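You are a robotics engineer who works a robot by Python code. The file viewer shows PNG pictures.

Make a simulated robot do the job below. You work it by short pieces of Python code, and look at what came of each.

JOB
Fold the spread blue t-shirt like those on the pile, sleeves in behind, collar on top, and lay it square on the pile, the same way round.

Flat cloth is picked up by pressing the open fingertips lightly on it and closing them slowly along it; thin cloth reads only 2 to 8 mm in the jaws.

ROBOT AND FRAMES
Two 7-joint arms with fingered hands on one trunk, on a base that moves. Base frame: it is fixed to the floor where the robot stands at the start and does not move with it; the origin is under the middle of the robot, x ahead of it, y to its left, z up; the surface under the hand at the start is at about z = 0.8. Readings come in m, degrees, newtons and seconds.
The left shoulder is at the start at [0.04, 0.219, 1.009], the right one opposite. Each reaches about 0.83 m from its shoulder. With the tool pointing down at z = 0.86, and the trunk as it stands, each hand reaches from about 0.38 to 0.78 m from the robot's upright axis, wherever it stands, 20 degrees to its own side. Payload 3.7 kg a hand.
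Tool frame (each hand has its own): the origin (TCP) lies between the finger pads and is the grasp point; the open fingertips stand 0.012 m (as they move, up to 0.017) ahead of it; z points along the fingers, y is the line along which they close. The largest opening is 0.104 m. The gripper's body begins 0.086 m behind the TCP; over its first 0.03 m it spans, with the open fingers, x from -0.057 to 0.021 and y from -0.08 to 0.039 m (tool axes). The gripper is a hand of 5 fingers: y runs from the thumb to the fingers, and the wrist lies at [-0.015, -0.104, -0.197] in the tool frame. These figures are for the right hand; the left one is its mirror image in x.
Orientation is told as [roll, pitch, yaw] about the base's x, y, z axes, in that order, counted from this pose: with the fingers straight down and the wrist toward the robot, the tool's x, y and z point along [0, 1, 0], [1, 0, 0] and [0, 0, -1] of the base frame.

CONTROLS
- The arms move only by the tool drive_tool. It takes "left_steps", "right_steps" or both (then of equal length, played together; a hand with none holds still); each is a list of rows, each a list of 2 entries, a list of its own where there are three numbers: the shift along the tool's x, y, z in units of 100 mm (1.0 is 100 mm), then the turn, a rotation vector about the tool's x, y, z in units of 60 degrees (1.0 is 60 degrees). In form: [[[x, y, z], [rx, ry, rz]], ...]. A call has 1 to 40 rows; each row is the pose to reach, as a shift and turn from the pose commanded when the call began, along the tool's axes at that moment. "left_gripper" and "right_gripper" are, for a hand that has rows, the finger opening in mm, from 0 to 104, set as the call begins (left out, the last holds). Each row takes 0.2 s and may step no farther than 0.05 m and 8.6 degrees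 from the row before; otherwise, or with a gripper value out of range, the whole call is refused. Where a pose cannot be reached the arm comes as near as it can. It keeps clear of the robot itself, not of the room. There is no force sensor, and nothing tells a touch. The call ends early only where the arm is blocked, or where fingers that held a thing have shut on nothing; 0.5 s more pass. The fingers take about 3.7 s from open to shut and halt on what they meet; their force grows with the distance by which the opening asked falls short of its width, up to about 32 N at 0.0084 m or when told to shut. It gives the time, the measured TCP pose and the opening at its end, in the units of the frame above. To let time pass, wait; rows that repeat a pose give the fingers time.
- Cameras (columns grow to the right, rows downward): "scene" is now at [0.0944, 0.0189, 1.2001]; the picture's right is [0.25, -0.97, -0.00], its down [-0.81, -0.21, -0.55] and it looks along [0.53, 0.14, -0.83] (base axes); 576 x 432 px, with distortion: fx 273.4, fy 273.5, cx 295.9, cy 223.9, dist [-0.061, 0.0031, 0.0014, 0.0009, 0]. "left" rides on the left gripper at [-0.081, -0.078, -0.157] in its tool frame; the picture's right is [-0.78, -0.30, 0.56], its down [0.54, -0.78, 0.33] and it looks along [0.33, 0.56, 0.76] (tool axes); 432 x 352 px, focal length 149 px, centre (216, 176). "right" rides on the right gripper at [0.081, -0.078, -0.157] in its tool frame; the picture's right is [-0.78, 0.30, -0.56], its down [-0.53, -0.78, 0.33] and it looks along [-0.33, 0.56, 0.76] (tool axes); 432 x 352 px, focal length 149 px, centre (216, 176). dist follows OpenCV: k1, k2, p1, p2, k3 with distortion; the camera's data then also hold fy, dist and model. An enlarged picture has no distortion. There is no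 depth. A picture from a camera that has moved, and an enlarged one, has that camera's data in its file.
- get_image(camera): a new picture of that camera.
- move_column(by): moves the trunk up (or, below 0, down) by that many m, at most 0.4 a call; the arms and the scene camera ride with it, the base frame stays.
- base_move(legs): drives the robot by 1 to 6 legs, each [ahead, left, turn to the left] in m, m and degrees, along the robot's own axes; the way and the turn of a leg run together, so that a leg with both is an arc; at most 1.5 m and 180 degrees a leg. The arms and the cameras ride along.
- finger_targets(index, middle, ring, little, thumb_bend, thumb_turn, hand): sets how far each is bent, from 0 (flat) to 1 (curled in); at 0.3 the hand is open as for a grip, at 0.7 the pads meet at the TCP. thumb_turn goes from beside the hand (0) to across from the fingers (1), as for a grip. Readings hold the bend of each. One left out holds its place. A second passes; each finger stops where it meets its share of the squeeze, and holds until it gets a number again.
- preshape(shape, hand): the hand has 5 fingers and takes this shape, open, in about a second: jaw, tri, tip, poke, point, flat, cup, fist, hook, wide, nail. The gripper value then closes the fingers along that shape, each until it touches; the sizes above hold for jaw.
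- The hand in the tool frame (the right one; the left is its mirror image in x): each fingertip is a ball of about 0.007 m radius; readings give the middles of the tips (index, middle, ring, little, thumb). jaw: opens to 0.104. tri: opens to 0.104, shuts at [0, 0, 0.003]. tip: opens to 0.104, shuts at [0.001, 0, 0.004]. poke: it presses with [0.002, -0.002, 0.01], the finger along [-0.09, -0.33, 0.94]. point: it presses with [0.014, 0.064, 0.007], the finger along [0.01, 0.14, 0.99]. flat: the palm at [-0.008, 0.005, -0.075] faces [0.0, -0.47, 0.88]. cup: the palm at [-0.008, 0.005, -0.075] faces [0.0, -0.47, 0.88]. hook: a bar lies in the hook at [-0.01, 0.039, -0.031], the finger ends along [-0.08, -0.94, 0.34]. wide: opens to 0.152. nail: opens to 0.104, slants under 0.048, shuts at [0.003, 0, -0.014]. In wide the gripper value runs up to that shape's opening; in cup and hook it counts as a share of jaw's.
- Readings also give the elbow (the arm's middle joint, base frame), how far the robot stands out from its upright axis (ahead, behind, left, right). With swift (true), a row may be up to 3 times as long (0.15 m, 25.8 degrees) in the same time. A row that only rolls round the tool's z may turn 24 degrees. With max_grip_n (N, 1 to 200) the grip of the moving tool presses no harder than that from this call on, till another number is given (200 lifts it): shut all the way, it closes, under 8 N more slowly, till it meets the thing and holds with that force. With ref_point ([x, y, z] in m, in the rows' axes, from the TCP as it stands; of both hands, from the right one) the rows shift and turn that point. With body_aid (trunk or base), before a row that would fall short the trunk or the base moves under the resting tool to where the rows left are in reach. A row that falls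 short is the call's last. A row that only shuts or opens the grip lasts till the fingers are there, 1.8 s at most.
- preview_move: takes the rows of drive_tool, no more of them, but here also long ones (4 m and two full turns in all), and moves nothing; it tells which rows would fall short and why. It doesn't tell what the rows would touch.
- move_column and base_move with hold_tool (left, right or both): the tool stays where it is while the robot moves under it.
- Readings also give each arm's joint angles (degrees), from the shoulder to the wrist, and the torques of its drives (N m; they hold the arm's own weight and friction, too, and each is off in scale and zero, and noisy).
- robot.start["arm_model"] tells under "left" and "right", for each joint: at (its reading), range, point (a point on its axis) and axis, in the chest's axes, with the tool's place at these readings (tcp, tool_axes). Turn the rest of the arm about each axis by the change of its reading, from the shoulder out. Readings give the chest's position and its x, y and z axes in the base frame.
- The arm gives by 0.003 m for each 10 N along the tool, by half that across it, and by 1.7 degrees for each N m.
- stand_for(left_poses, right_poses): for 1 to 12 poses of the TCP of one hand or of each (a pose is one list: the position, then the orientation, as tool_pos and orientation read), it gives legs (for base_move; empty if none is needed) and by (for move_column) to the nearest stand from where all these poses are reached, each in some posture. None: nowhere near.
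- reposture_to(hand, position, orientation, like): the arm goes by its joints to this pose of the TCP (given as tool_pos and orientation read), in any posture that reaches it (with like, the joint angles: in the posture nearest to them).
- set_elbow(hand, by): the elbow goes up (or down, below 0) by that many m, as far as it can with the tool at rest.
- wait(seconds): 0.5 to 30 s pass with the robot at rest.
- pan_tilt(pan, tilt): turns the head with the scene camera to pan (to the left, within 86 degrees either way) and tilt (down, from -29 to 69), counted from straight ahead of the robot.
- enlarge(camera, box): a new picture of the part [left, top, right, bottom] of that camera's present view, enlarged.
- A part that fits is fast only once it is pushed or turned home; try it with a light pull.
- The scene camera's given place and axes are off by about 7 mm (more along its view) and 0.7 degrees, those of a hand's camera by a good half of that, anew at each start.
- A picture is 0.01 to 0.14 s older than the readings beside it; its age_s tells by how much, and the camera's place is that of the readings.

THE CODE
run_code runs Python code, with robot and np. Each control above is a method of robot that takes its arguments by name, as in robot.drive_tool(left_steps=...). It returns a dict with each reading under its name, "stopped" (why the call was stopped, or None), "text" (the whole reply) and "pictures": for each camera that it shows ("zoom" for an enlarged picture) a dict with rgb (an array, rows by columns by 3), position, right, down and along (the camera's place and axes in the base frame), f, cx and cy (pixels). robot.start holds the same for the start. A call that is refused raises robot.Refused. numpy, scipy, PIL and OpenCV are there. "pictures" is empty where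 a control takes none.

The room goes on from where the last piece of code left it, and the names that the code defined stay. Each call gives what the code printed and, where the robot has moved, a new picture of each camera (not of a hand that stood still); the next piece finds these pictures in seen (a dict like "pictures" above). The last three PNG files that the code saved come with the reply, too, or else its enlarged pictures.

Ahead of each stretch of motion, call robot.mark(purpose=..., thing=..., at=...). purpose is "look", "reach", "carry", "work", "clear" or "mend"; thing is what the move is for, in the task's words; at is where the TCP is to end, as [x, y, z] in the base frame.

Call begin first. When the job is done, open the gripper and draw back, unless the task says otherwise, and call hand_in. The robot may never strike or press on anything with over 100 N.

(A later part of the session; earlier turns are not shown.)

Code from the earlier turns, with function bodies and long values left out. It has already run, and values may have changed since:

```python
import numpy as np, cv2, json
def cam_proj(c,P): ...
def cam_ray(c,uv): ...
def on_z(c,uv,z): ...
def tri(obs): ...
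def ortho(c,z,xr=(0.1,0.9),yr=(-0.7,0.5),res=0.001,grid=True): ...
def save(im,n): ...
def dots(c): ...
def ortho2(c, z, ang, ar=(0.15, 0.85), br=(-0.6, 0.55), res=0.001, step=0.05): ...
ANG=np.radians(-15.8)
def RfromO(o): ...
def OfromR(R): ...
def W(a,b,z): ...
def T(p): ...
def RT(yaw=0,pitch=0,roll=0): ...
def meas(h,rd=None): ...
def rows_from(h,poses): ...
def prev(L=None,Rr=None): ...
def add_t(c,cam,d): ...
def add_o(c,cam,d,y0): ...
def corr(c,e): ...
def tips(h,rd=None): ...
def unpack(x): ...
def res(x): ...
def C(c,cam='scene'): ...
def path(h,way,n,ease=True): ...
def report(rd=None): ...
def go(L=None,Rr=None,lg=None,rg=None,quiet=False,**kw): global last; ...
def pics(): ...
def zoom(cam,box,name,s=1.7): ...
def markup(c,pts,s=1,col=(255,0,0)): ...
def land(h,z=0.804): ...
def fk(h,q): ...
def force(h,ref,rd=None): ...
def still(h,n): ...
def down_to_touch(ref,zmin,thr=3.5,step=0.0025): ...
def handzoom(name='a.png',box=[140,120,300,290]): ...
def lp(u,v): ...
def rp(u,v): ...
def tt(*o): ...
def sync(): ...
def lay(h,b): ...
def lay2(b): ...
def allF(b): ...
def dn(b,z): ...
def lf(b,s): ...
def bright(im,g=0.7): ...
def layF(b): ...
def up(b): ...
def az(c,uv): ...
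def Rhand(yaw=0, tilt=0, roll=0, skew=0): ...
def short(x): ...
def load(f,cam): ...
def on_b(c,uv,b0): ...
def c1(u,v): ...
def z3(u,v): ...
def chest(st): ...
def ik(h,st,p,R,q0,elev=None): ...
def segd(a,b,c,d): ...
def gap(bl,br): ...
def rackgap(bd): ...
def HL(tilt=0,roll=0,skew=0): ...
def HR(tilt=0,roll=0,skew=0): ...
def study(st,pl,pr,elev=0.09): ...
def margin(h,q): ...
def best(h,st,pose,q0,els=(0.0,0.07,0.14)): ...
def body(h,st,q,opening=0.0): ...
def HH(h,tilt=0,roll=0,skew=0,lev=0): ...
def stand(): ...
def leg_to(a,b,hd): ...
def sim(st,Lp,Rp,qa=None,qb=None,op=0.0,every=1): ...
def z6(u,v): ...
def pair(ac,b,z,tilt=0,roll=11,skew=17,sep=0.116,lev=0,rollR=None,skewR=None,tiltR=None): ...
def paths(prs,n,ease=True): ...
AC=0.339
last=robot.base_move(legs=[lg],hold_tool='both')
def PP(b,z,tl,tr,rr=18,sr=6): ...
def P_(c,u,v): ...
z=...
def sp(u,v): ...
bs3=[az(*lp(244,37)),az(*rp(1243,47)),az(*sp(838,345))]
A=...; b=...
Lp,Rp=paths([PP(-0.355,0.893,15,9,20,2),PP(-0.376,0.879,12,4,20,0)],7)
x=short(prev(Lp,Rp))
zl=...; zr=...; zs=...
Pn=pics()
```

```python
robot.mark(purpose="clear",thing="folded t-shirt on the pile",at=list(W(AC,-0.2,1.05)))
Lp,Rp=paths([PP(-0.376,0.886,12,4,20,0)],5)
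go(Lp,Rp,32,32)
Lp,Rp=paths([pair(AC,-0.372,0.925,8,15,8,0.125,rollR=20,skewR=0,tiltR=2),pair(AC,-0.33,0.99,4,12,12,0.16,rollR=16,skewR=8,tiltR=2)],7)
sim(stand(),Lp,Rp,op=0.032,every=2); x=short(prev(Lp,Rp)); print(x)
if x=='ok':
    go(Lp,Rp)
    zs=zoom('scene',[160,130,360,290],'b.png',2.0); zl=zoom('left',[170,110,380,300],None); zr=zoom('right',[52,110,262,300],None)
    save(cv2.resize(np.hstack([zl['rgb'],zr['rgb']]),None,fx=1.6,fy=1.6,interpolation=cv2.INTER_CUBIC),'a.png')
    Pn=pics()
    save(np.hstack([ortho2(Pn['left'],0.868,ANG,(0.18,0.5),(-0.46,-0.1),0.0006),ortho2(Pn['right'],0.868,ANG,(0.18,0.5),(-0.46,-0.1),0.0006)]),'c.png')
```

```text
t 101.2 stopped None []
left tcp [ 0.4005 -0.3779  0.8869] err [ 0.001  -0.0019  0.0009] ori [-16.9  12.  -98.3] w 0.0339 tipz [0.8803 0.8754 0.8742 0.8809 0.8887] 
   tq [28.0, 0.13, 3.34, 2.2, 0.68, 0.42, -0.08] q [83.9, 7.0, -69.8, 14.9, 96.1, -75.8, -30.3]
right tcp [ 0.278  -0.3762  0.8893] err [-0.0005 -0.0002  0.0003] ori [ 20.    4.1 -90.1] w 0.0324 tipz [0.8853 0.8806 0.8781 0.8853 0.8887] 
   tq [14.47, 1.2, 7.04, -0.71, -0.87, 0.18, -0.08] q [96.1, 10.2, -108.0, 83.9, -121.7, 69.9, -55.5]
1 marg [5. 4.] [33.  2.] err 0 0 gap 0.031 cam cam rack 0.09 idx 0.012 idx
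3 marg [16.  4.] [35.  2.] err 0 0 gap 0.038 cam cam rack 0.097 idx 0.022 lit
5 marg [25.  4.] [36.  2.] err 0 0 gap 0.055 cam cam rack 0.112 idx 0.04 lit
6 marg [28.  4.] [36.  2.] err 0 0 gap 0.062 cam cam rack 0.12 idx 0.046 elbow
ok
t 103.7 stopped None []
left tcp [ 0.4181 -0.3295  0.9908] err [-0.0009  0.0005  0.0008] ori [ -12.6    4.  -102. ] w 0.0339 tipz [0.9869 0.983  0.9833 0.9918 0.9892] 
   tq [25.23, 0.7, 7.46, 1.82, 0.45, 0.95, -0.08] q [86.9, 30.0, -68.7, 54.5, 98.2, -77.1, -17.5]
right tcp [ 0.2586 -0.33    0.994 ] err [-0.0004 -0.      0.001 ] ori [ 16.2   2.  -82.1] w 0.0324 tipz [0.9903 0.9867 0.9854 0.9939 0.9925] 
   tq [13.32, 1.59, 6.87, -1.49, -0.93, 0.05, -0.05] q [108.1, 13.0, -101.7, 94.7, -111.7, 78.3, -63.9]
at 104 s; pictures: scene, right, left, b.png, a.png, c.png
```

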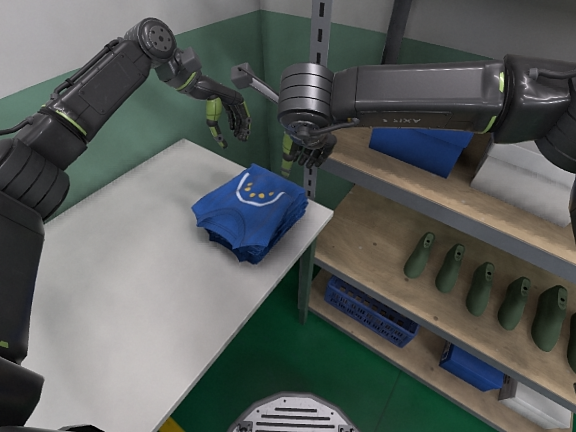

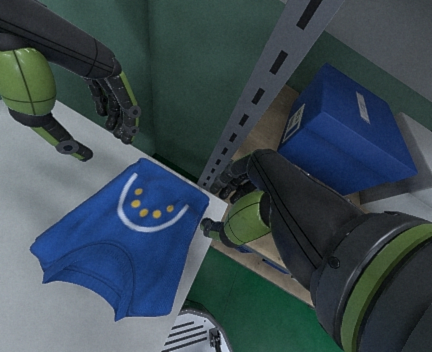

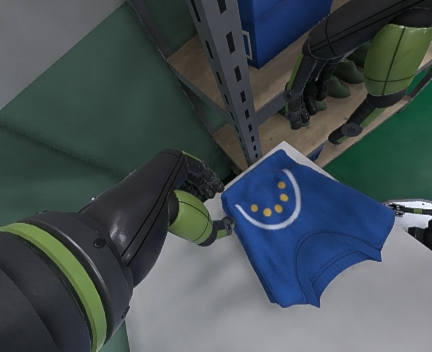

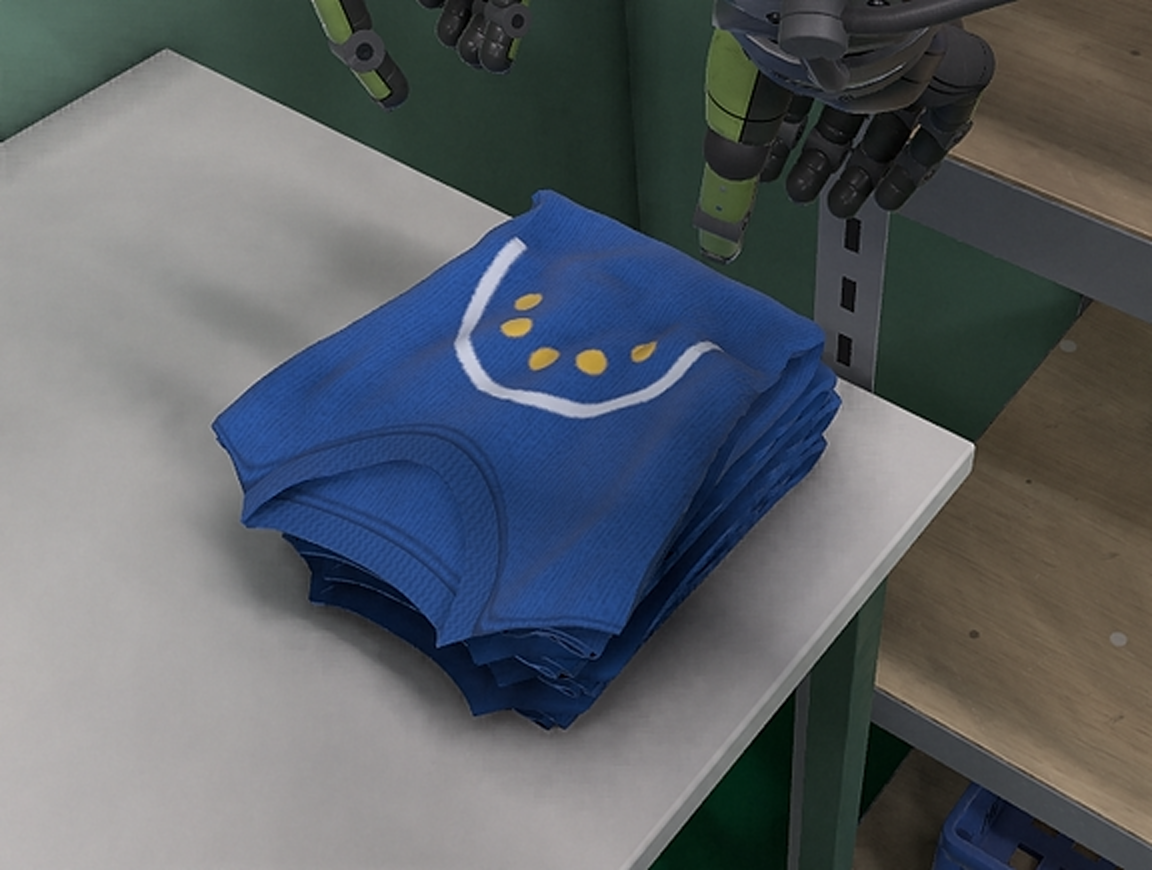

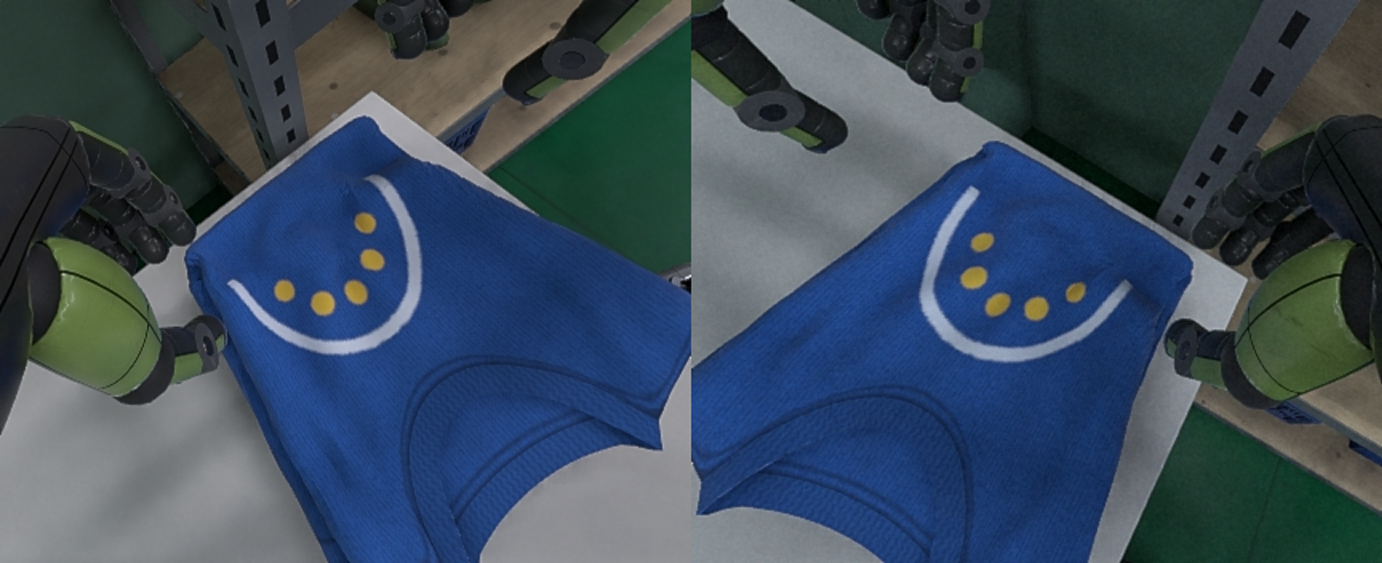

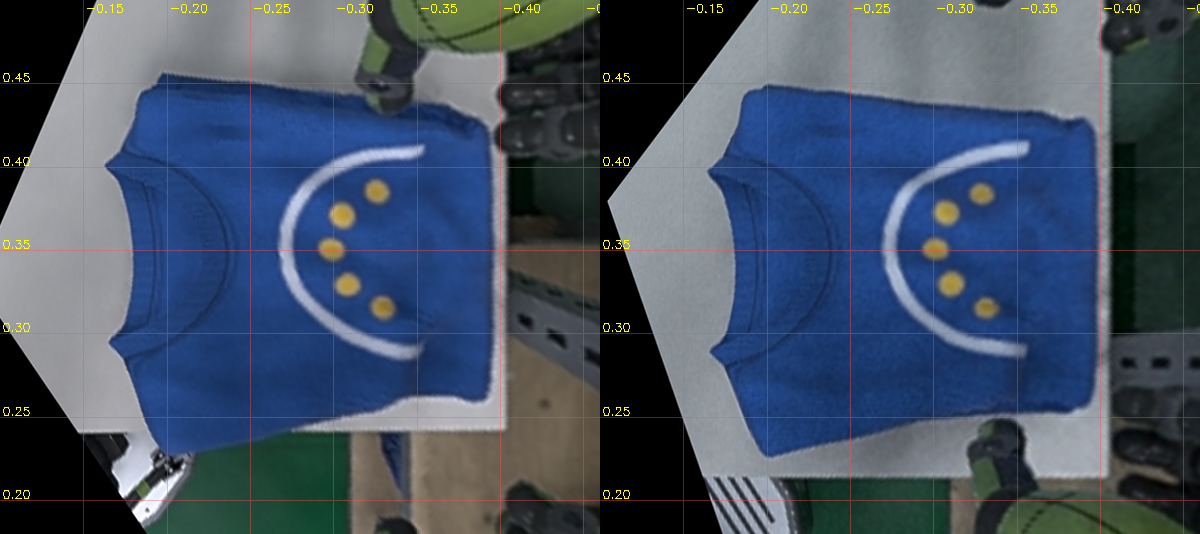

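```python
zl=zoom('left',[210,130,410,320],None); zr=zoom('right',[20,140,220,330],None); wl=zl['rgb'].shape[1]
save(cv2.resize(bright(np.hstack([zl['rgb'],zr['rgb']]),0.7),None,fx=1.6,fy=1.6,interpolation=cv2.INTER_CUBIC),'a.png')
zs=zoom('scene',[185,155,315,270],None); save(cv2.resize(bright(zs['rgb'],0.65),None,fx=2,fy=2,interpolation=cv2.INTER_CUBIC),'b.png')
```

```text
at 104 s; pictures: a.png, b.png
```

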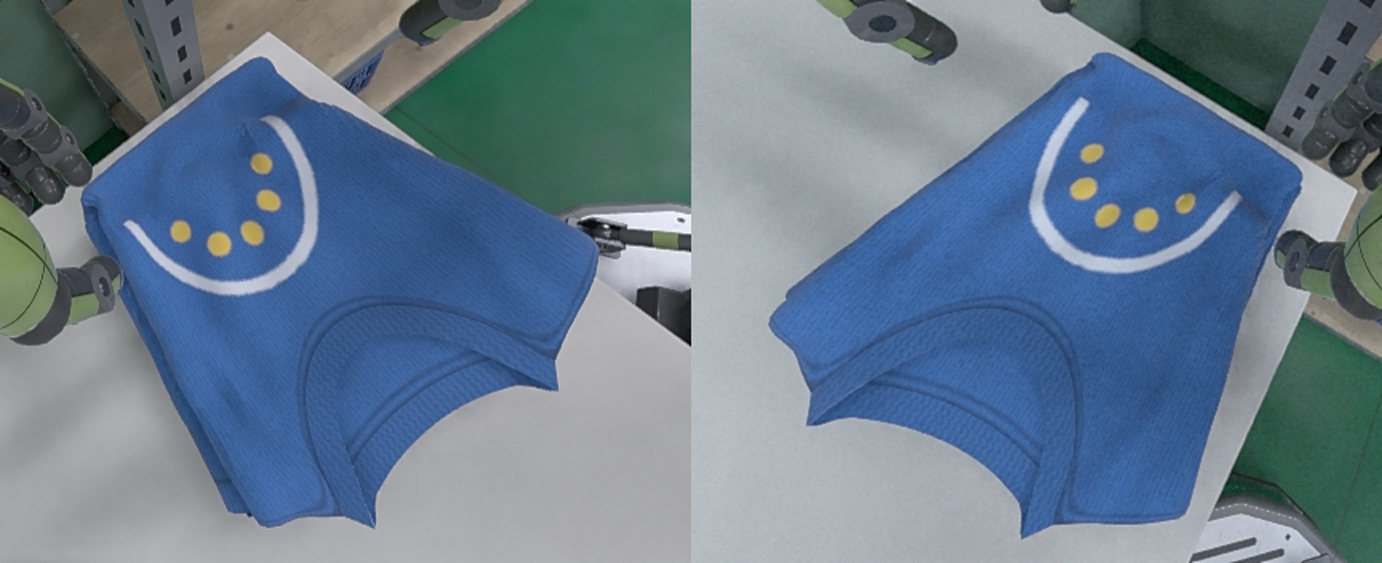

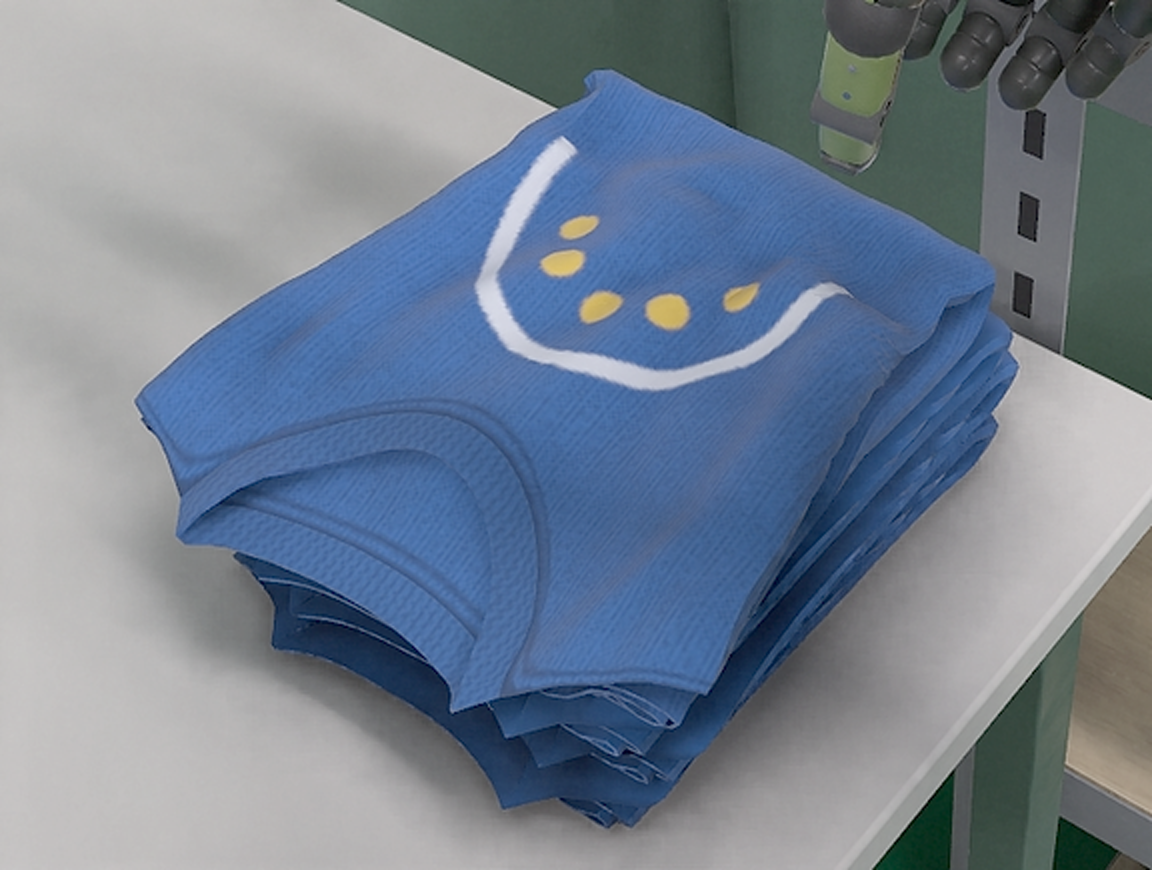

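```python
print('far tip',tt(sp(177,539),lp(374,527),rp(807,425)))
print('near tip',tt(sp(452,712),lp(558,390),rp(1023,538)))
print('far sh',tt(sp(137,401),lp(262,524),rp(769,323)))
print('near sh',tt(sp(708,693),lp(597,262),rp(1186,517)))
print('far hem',tt(lp(228,511),rp(787,296)))
print('fold far',tt(sp(603,70),lp(84,192),rp(1100,54)))
print('fold near',tt(sp(993,268),lp(262,57),rp(1301,176)))
for a,b,c in[((579,227),(180,231),(1092,153)),((563,264),(218,244),(1083,188)),((600,307),(252,232),(1107,215)),((668,312),(268,200),(1146,219)),((741,298),(261,163),(1185,203))]: print('dot',tt(sp(*a),lp(*b),rp(*c))[0])
def outline(c,z):
    im=ortho2(c,z,ANG,(0.18,0.5),(-0.46,-0.1),0.0006)
    pl=np.array([(0.385,-0.176),(0.427,-0.2),(0.429,-0.392),(0.345,-0.40),(0.255,-0.393),(0.249,-0.204),(0.286,-0.178)])
    cv2.polylines(im,[np.int32(np.c_[(-0.1-pl[:,1])/0.0006,(0.5-pl[:,0])/0.0006])],True,(0,255,0),1); return im
save(np.hstack([outline(Pn['left'],0.872),outline(Pn['right'],0.872)]),'c.png')
```

```text
far tip (array([ 0.399, -0.163,  0.867]), [array([-2.5,  1.1]), array([ 0.2, -4.1]), array([-2.6, -0.5])])
near tip (array([ 0.291, -0.165,  0.866]), [array([-1.4,  2.2]), array([ 1.5, -3.7]), array([-3.3, -1.7])])
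far sh (array([ 0.441, -0.189,  0.877]), [array([-2.5,  1.5]), array([ 1.4, -4.1]), array([-3.1, -1.8])])
near sh (array([ 0.232, -0.2  ,  0.879]), [array([-7. ,  6.3]), array([  2.1, -12.2]), array([-7.4, -2.5])])
far hem (array([ 0.462, -0.192,  0.84 ]), [array([-0.3, -0.5]), array([-0.5,  0.4])])
fold far (array([ 0.419, -0.382,  0.888]), [array([-0.4,  2.5]), array([ 0.5, -2. ]), array([-2. , -1.3])])
fold near (array([ 0.26 , -0.386,  0.878]), [array([-0.8,  4. ]), array([ 1.6, -3.5]), array([-2.8, -2. ])])
dot [ 0.383 -0.326  0.876]
dot [ 0.37  -0.304  0.883]
dot [ 0.35  -0.298  0.881]
dot [ 0.33  -0.307  0.883]
dot [ 0.316 -0.327  0.88 ]
at 104 s; pictures: c.png
```

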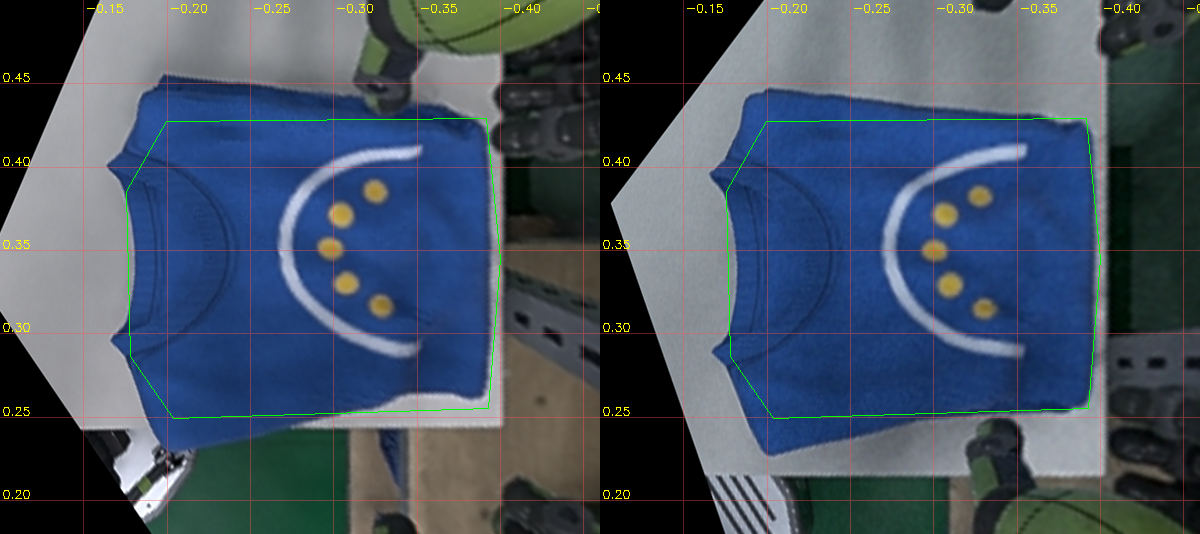

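```python
def sides(aL,aR,b,z,roll=9,skew=-5): return ((W(aL,b,z),HH('left',0,roll,skew)),(W(aR,b,z),HH('right',0,roll,skew)))
robot.mark(purpose="work",thing="folded t-shirt: square its edges with the pile",at=list(W(0.441,-0.243,0.84)))
Lp,Rp=paths([sides(0.48,0.205,-0.265,0.925,10,0),sides(0.49,0.203,-0.243,0.86),sides(0.484,0.208,-0.243,0.838)],12)
qa,qb=sim(stand(),Lp,Rp,op=0.04,every=3); x=short(prev(Lp,Rp)); print(x)
fin=sides(0.441,0.236,-0.243,0.842); sim(stand(),[fin[0]],[fin[1]],qa,qb,op=0.04)
if x=='ok':
    go(Lp,Rp,40,40)
    print([T(t).round(3) for t in tips('left')[[0,4]]],[T(t).round(3) for t in tips('right')[[0,4]]])
    handzoom(box=[150,90,432,352])
    zs=zoom('scene',[160,150,340,300],'b.png',2.0)
```

```text
2 marg [35.  4.] [32.  6.] err 0 0 gap 0.096 cam cam rack 0.157 idx 0.046 elbow
5 marg [45.  4.] [26.  6.] err 0 0 gap 0.119 cam cam rack 0.202 idx 0.052 elbow
8 marg [51.  4.] [23.  6.] err 0 0 gap 0.117 cam cam rack 0.23 idx 0.062 elbow
11 marg [52.  4.] [23.  2.] err 0 0 gap 0.098 cam cam rack 0.23 idx 0.07 elbow
ok
0 marg [57.  4.] [20.  2.] err 0 0 gap 0.027 cam cam rack 0.199 idx 0.082 elbow
t 107.1 stopped None []
left tcp [ 0.484  -0.2426  0.8394] err [0.     0.0004 0.0014] ori [ -8.8   0.2 -85.2] w 0.0402 tipz [0.8364 0.8338 0.8351 0.8447 0.8364] 
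   tq [20.93, 3.23, 8.93, 1.79, 0.4, 0.95, -0.12] q [66.0, 51.7, -69.9, 77.6, 87.6, -51.5, -5.6]
right tcp [ 0.2076 -0.2425  0.8388] err [-0.0004  0.0005  0.0008] ori [  9.    0.3 -95. ] w 0.039 tipz [0.8359 0.8334 0.8344 0.8455 0.8357] 
   tq [12.49, 1.16, 6.14, -0.06, -0.72, 0.65, 0.03] q [96.1, 0.2, -114.3, 103.1, -118.7, 89.9, -31.4]
[array([ 0.48 , -0.27 ,  0.836]), array([ 0.481, -0.215,  0.836])] [array([ 0.212, -0.27 ,  0.836]), array([ 0.211, -0.215,  0.836])]
at 107 s; pictures: scene, right, left, a.png, b.png
```

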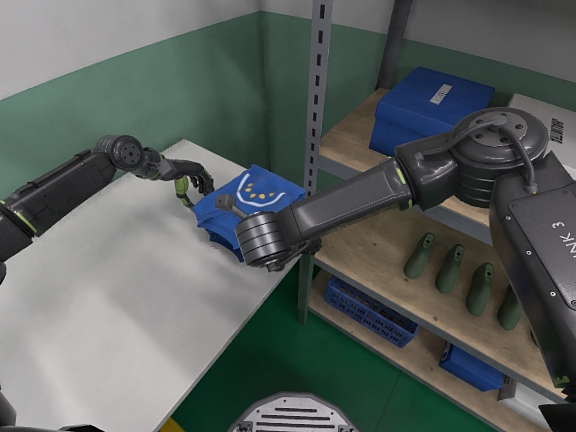

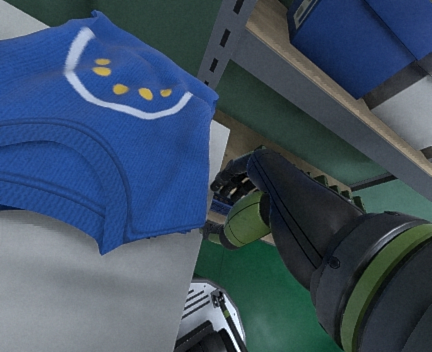

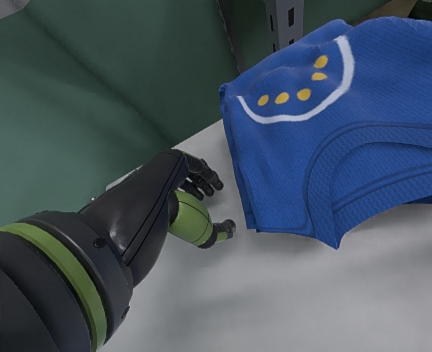

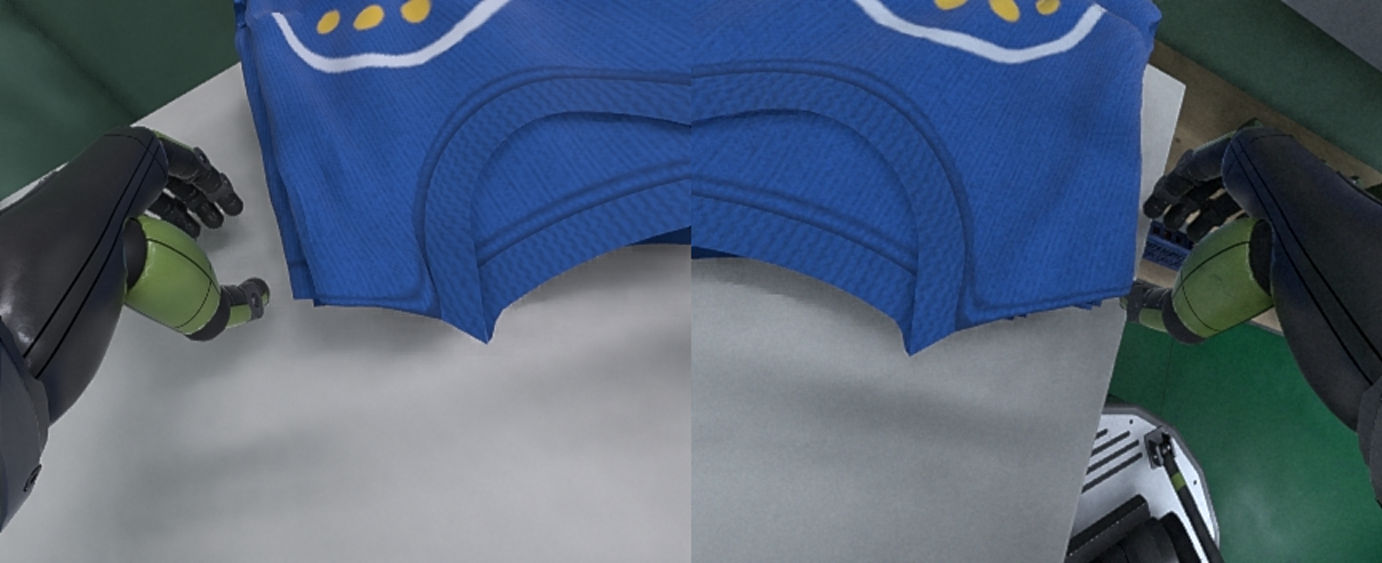

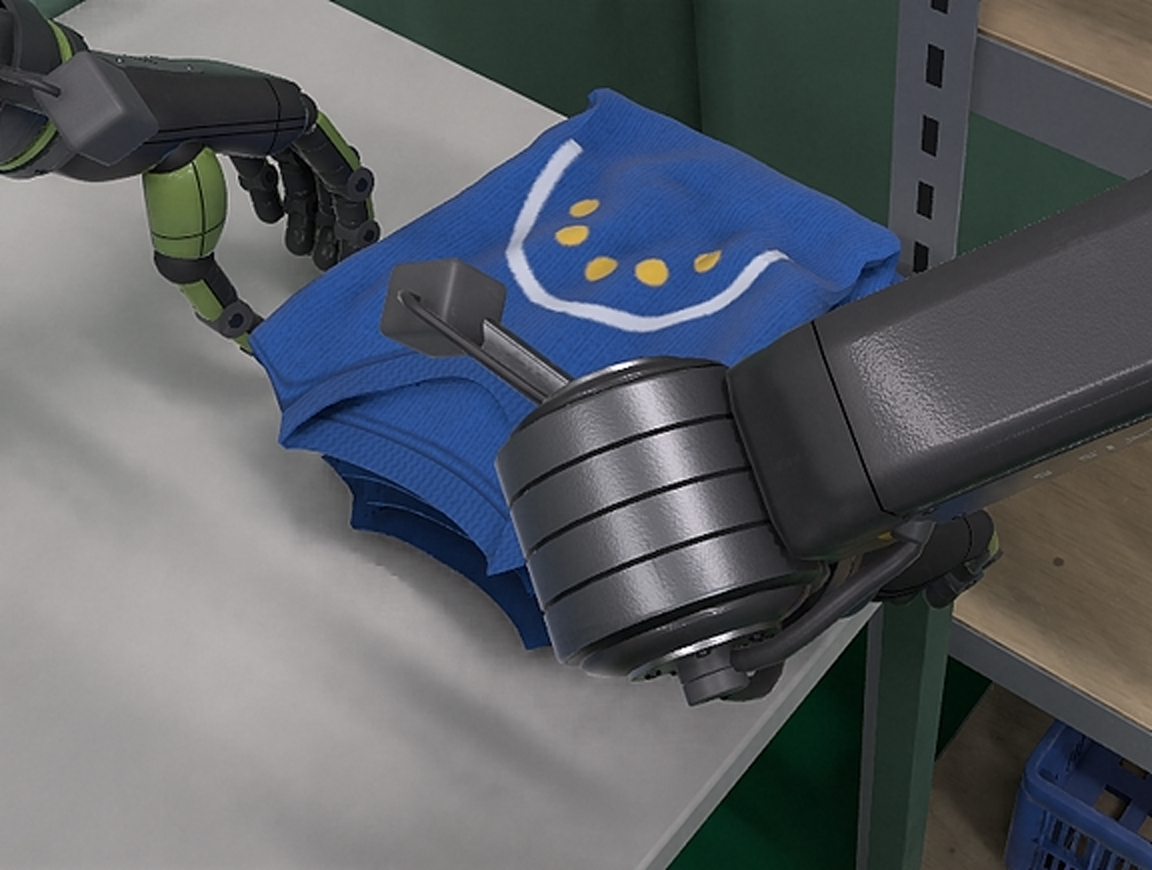

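```python
ref=last
Lp,Rp=paths([sides(0.468,0.215,-0.26,0.841),sides(0.440,0.238,-0.262,0.848,8,-5)],7)
sim(stand(),Lp,Rp,op=0.04,every=7); x=short(prev(Lp,Rp)); print(x)
if x=='ok':
    go(Lp,Rp); print(force('left',ref),force('right',ref))
    handzoom(box=[150,70,432,332])
    zs=zoom('scene',[160,150,340,300],'b.png',2.0)
```

```text
6 marg [59.  4.] [21.  2.] err 0 0 gap 0.018 cam cam rack 0.184 idx 0.078 elbow
ok
t 109.0 stopped None []
left tcp [ 0.4414 -0.2619  0.8482] err [0.0014 0.0001 0.0002] ori [ -8.1  -0.1 -84.8] w 0.0406 tipz [0.8447 0.8429 0.8444 0.8542 0.8449] 
   tq [22.28, 1.55, 9.19, 4.26, 1.06, 1.21, 0.12] q [68.8, 50.1, -73.9, 84.6, 80.5, -50.5, 6.7]
right tcp [ 0.2363 -0.2623  0.8478] err [-0.0017 -0.0003 -0.0002] ori [  7.9   0.1 -95. ] w 0.0398 tipz [0.8448 0.8427 0.844  0.8554 0.8444] 
   tq [14.18, 0.2, 7.48, -0.42, -1.25, -0.25, 0.13] q [95.2, -1.3, -111.8, 94.4, -117.8, 89.5, -39.3]
[ 1.0509  3.4852 -2.6625] [-0.2526 -4.6161 -0.5157]
at 110 s; pictures: scene, right, left, a.png, b.png
```

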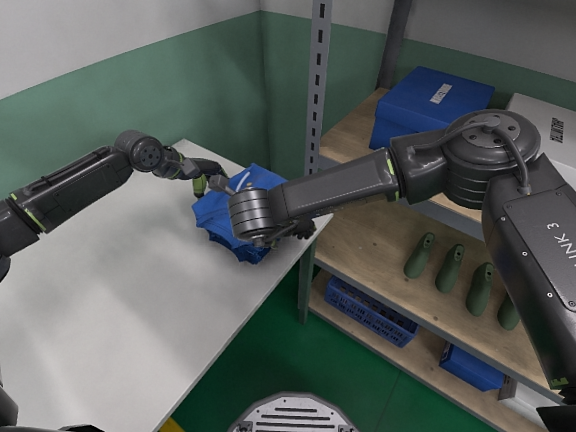

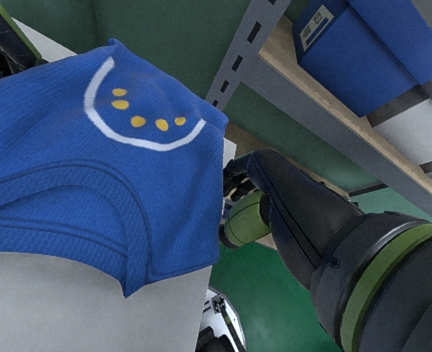

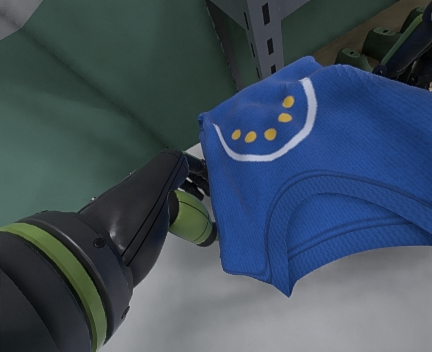

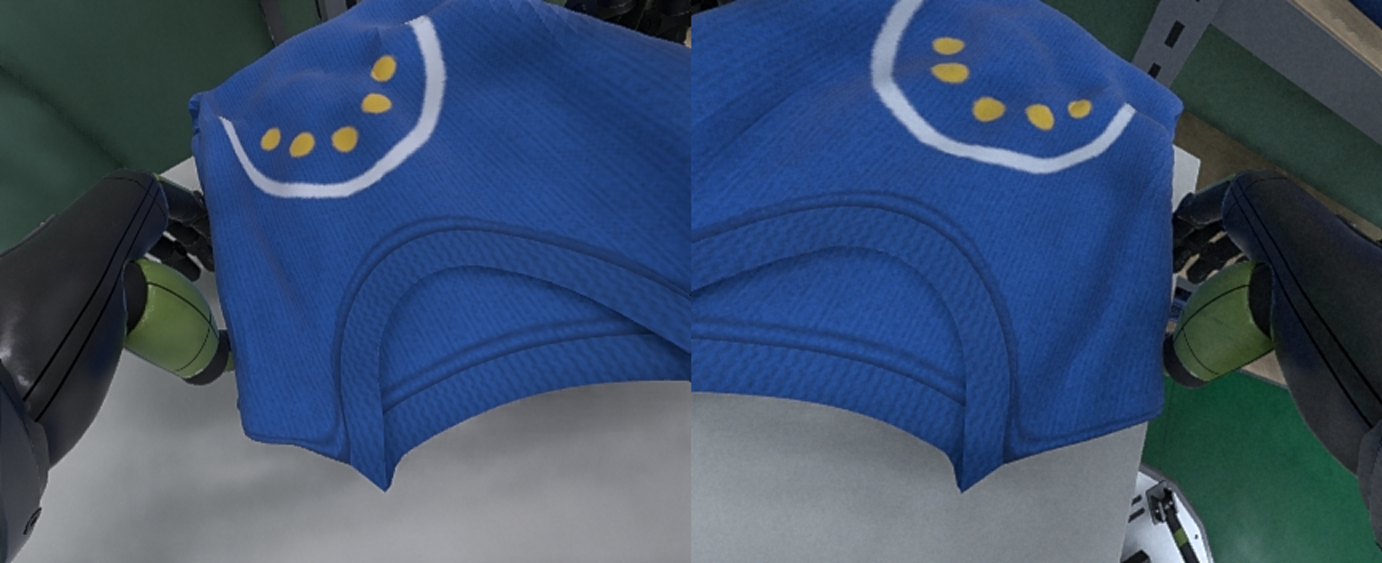

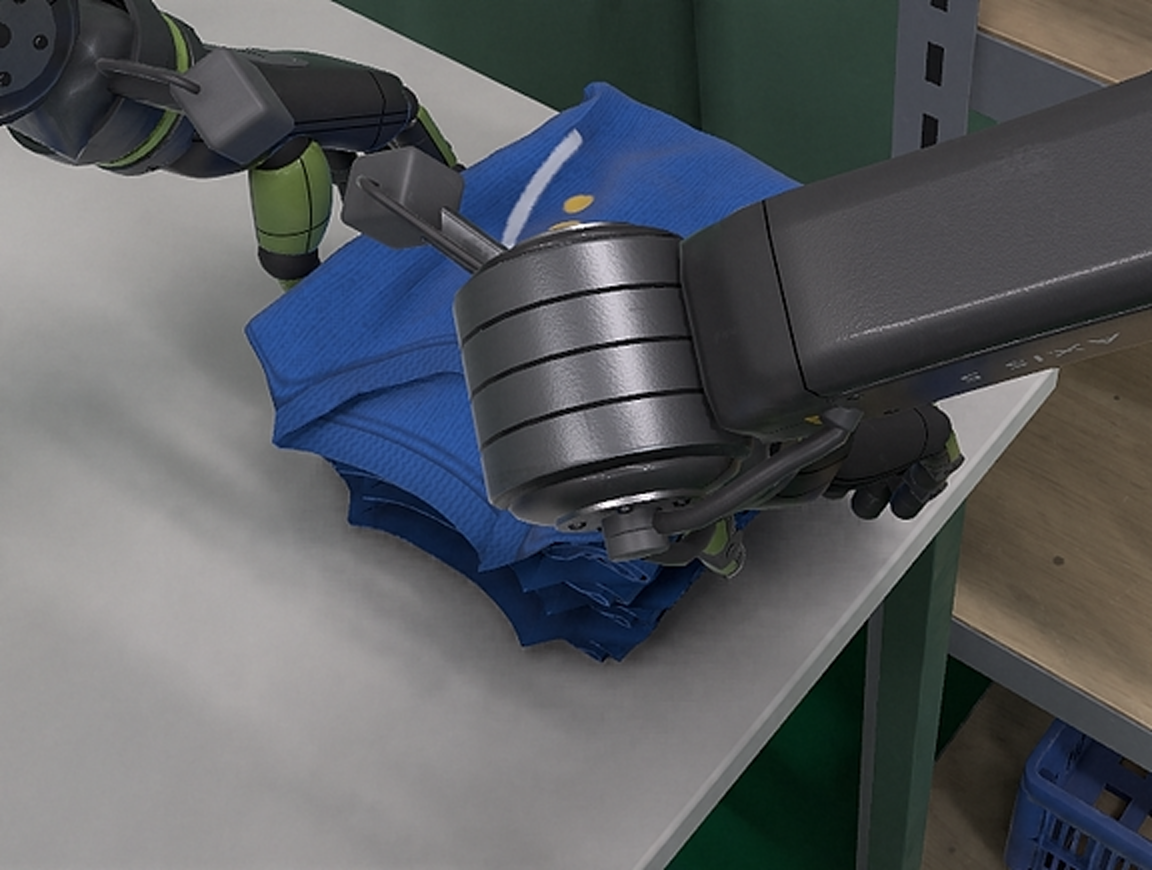

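```python
Lp,Rp=paths([sides(0.462,0.216,-0.258,0.852,10,-5),sides(0.468,0.210,-0.25,0.882,13,-5)],5)
sim(stand(),Lp,Rp,op=0.04,every=5)
go(Lp,Rp)
zs=zoom('scene',[160,150,340,300],'b.png',2.0); zl=zoom('left',[150,70,432,332],None); zr=zoom('right',[0,70,282,332],None); wl=zl['rgb'].shape[1]
save(cv2.resize(bright(np.hstack([zl['rgb'],zr['rgb']]),0.8),None,fx=1.6,fy=1.6,interpolation=cv2.INTER_CUBIC),'a.png')
Pn=pics(); save(np.hstack([outline(Pn['left'],0.872),outline(Pn['right'],0.872)]),'c.png')
```

```text
4 marg [53.  4.] [23.  6.] err 0 0 gap 0.106 cam cam rack 0.217 idx 0.06 elbow
t 111.2 stopped None []
left tcp [ 0.4678 -0.2499  0.8834] err [-0.0002  0.0001  0.0014] ori [-13.1   0.  -84.9] w 0.039 tipz [0.8809 0.8771 0.8772 0.8855 0.88  ] 
   tq [19.87, 2.53, 8.81, 1.61, 0.34, 1.12, 0.0] q [70.2, 51.9, -69.2, 79.3, 91.6, -56.0, -2.3]
right tcp [ 0.2098 -0.25    0.8828] err [-0.0002 -0.      0.0008] ori [ 13.1   0.2 -95.1] w 0.0402 tipz [0.8799 0.8768 0.8765 0.8864 0.8801] 
   tq [11.58, 1.34, 5.97, 0.05, -0.87, 0.5, 0.05] q [99.2, 4.3, -109.4, 107.4, -118.9, 92.0, -31.6]
at 111 s; pictures: scene, right, left, b.png, a.png, c.png
```

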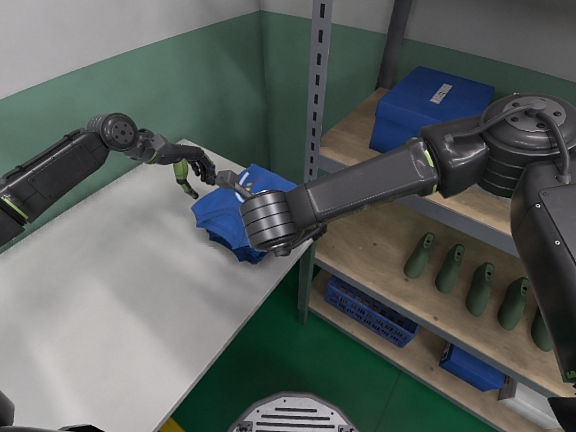

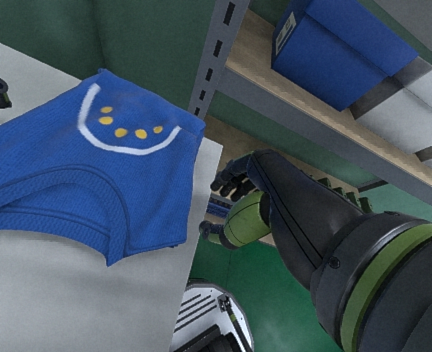

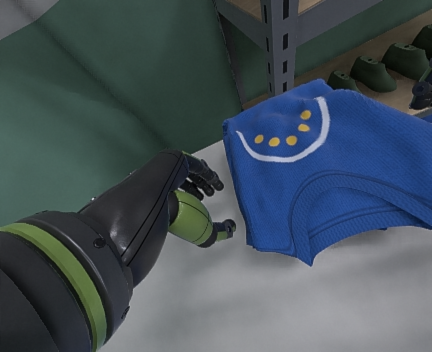

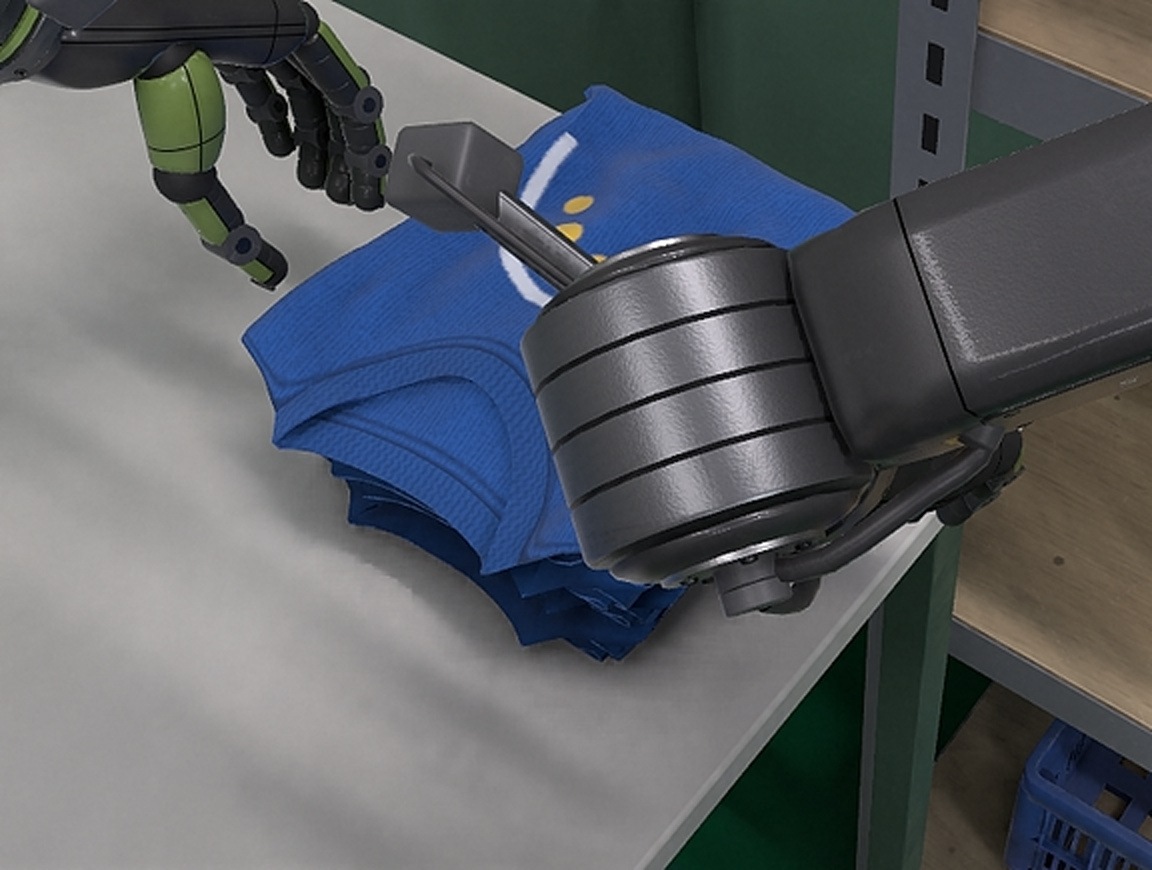

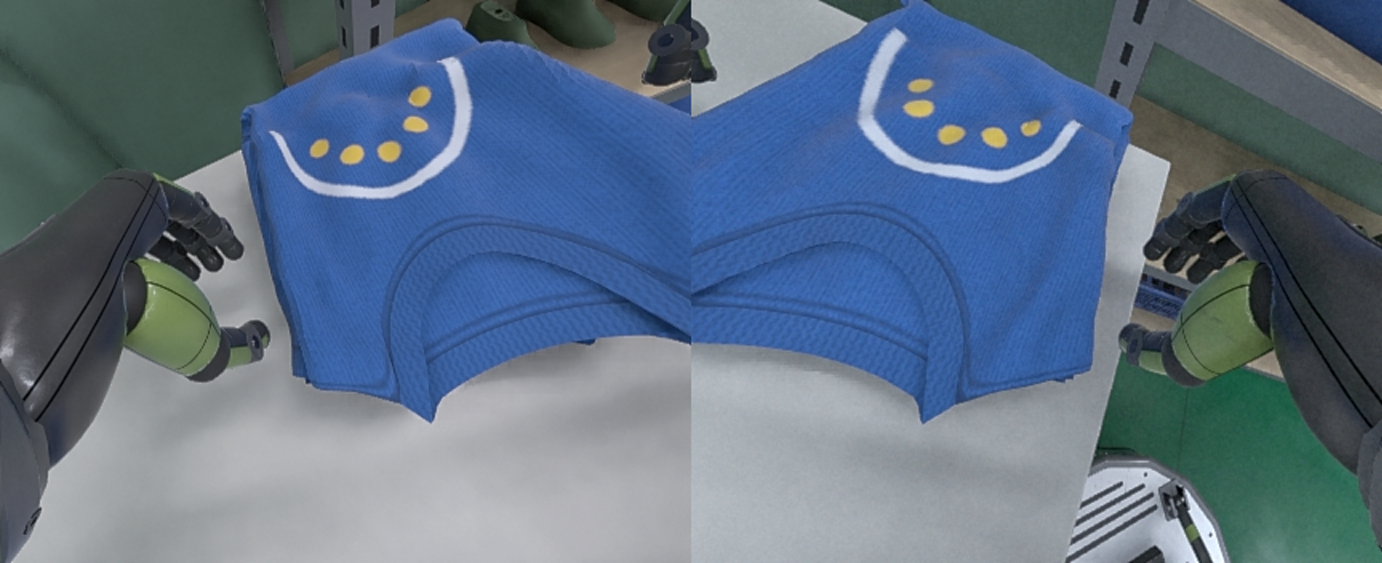

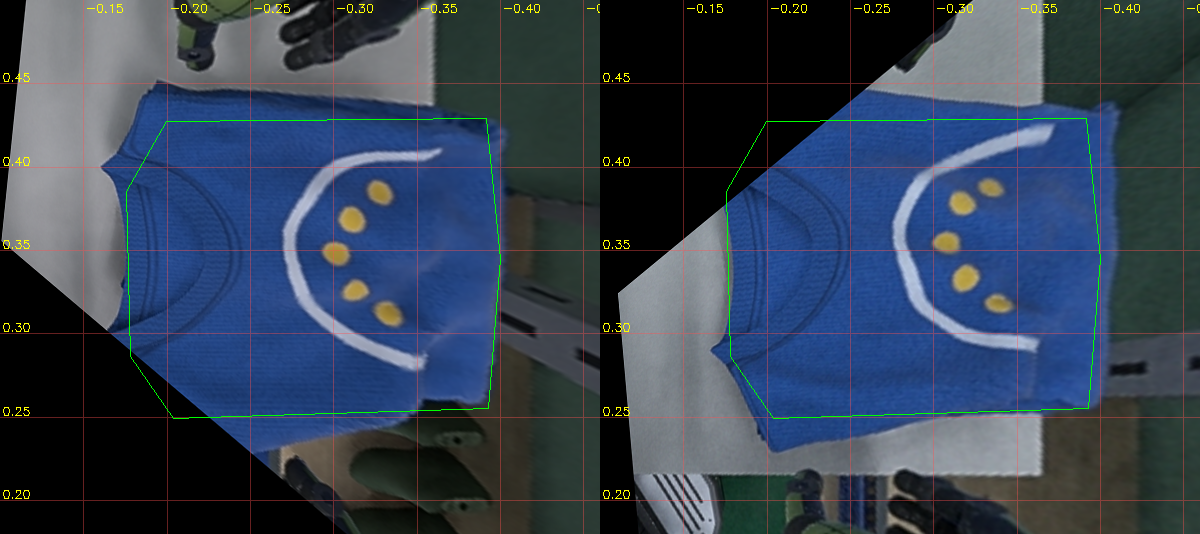

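```python
Lp,Rp=paths([sides(0.457,0.221,-0.25,0.878,13,-5),sides(0.426,0.252,-0.252,0.867,14,-5)],7)
sim(stand(),Lp,Rp,op=0.04,every=7); x=short(prev(Lp,Rp)); print(x)
if x=='ok':
    go(Lp,Rp)
    zs=zoom('scene',[160,150,340,300],'b.png',2.0); zl=zoom('left',[150,70,432,332],None); zr=zoom('right',[0,70,282,332],None)
    save(cv2.resize(bright(np.hstack([zl['rgb'],zr['rgb']]),0.8),None,fx=1.6,fy=1.6,interpolation=cv2.INTER_CUBIC),'a.png')
```

```text
6 marg [58.  4.] [22.  2.] err 0 0 gap 0.028 cam cam rack 0.185 idx 0.077 elbow
ok
t 113.1 stopped None []
left tcp [ 0.428  -0.2526  0.8712] err [ 0.002  -0.0006  0.0042] ori [-13.6   0.  -84.8] w 0.0398 tipz [0.8687 0.8649 0.8648 0.8729 0.8678] 
   tq [16.21, 1.58, 7.01, 4.06, 0.82, 0.44, 0.03] q [68.3, 51.9, -70.4, 86.3, 86.6, -53.2, 6.0]
right tcp [ 0.2505 -0.2519  0.8714] err [-0.0015  0.0001  0.0044] ori [ 14.1   0.4 -94.8] w 0.0394 tipz [0.8686 0.8651 0.8645 0.8741 0.8671] 
   tq [9.83, -0.15, 4.75, -1.39, -1.17, -0.48, 0.25] q [96.8, -0.8, -109.6, 97.2, -120.0, 88.9, -35.1]
at 114 s; pictures: scene, right, left, b.png, a.png
```

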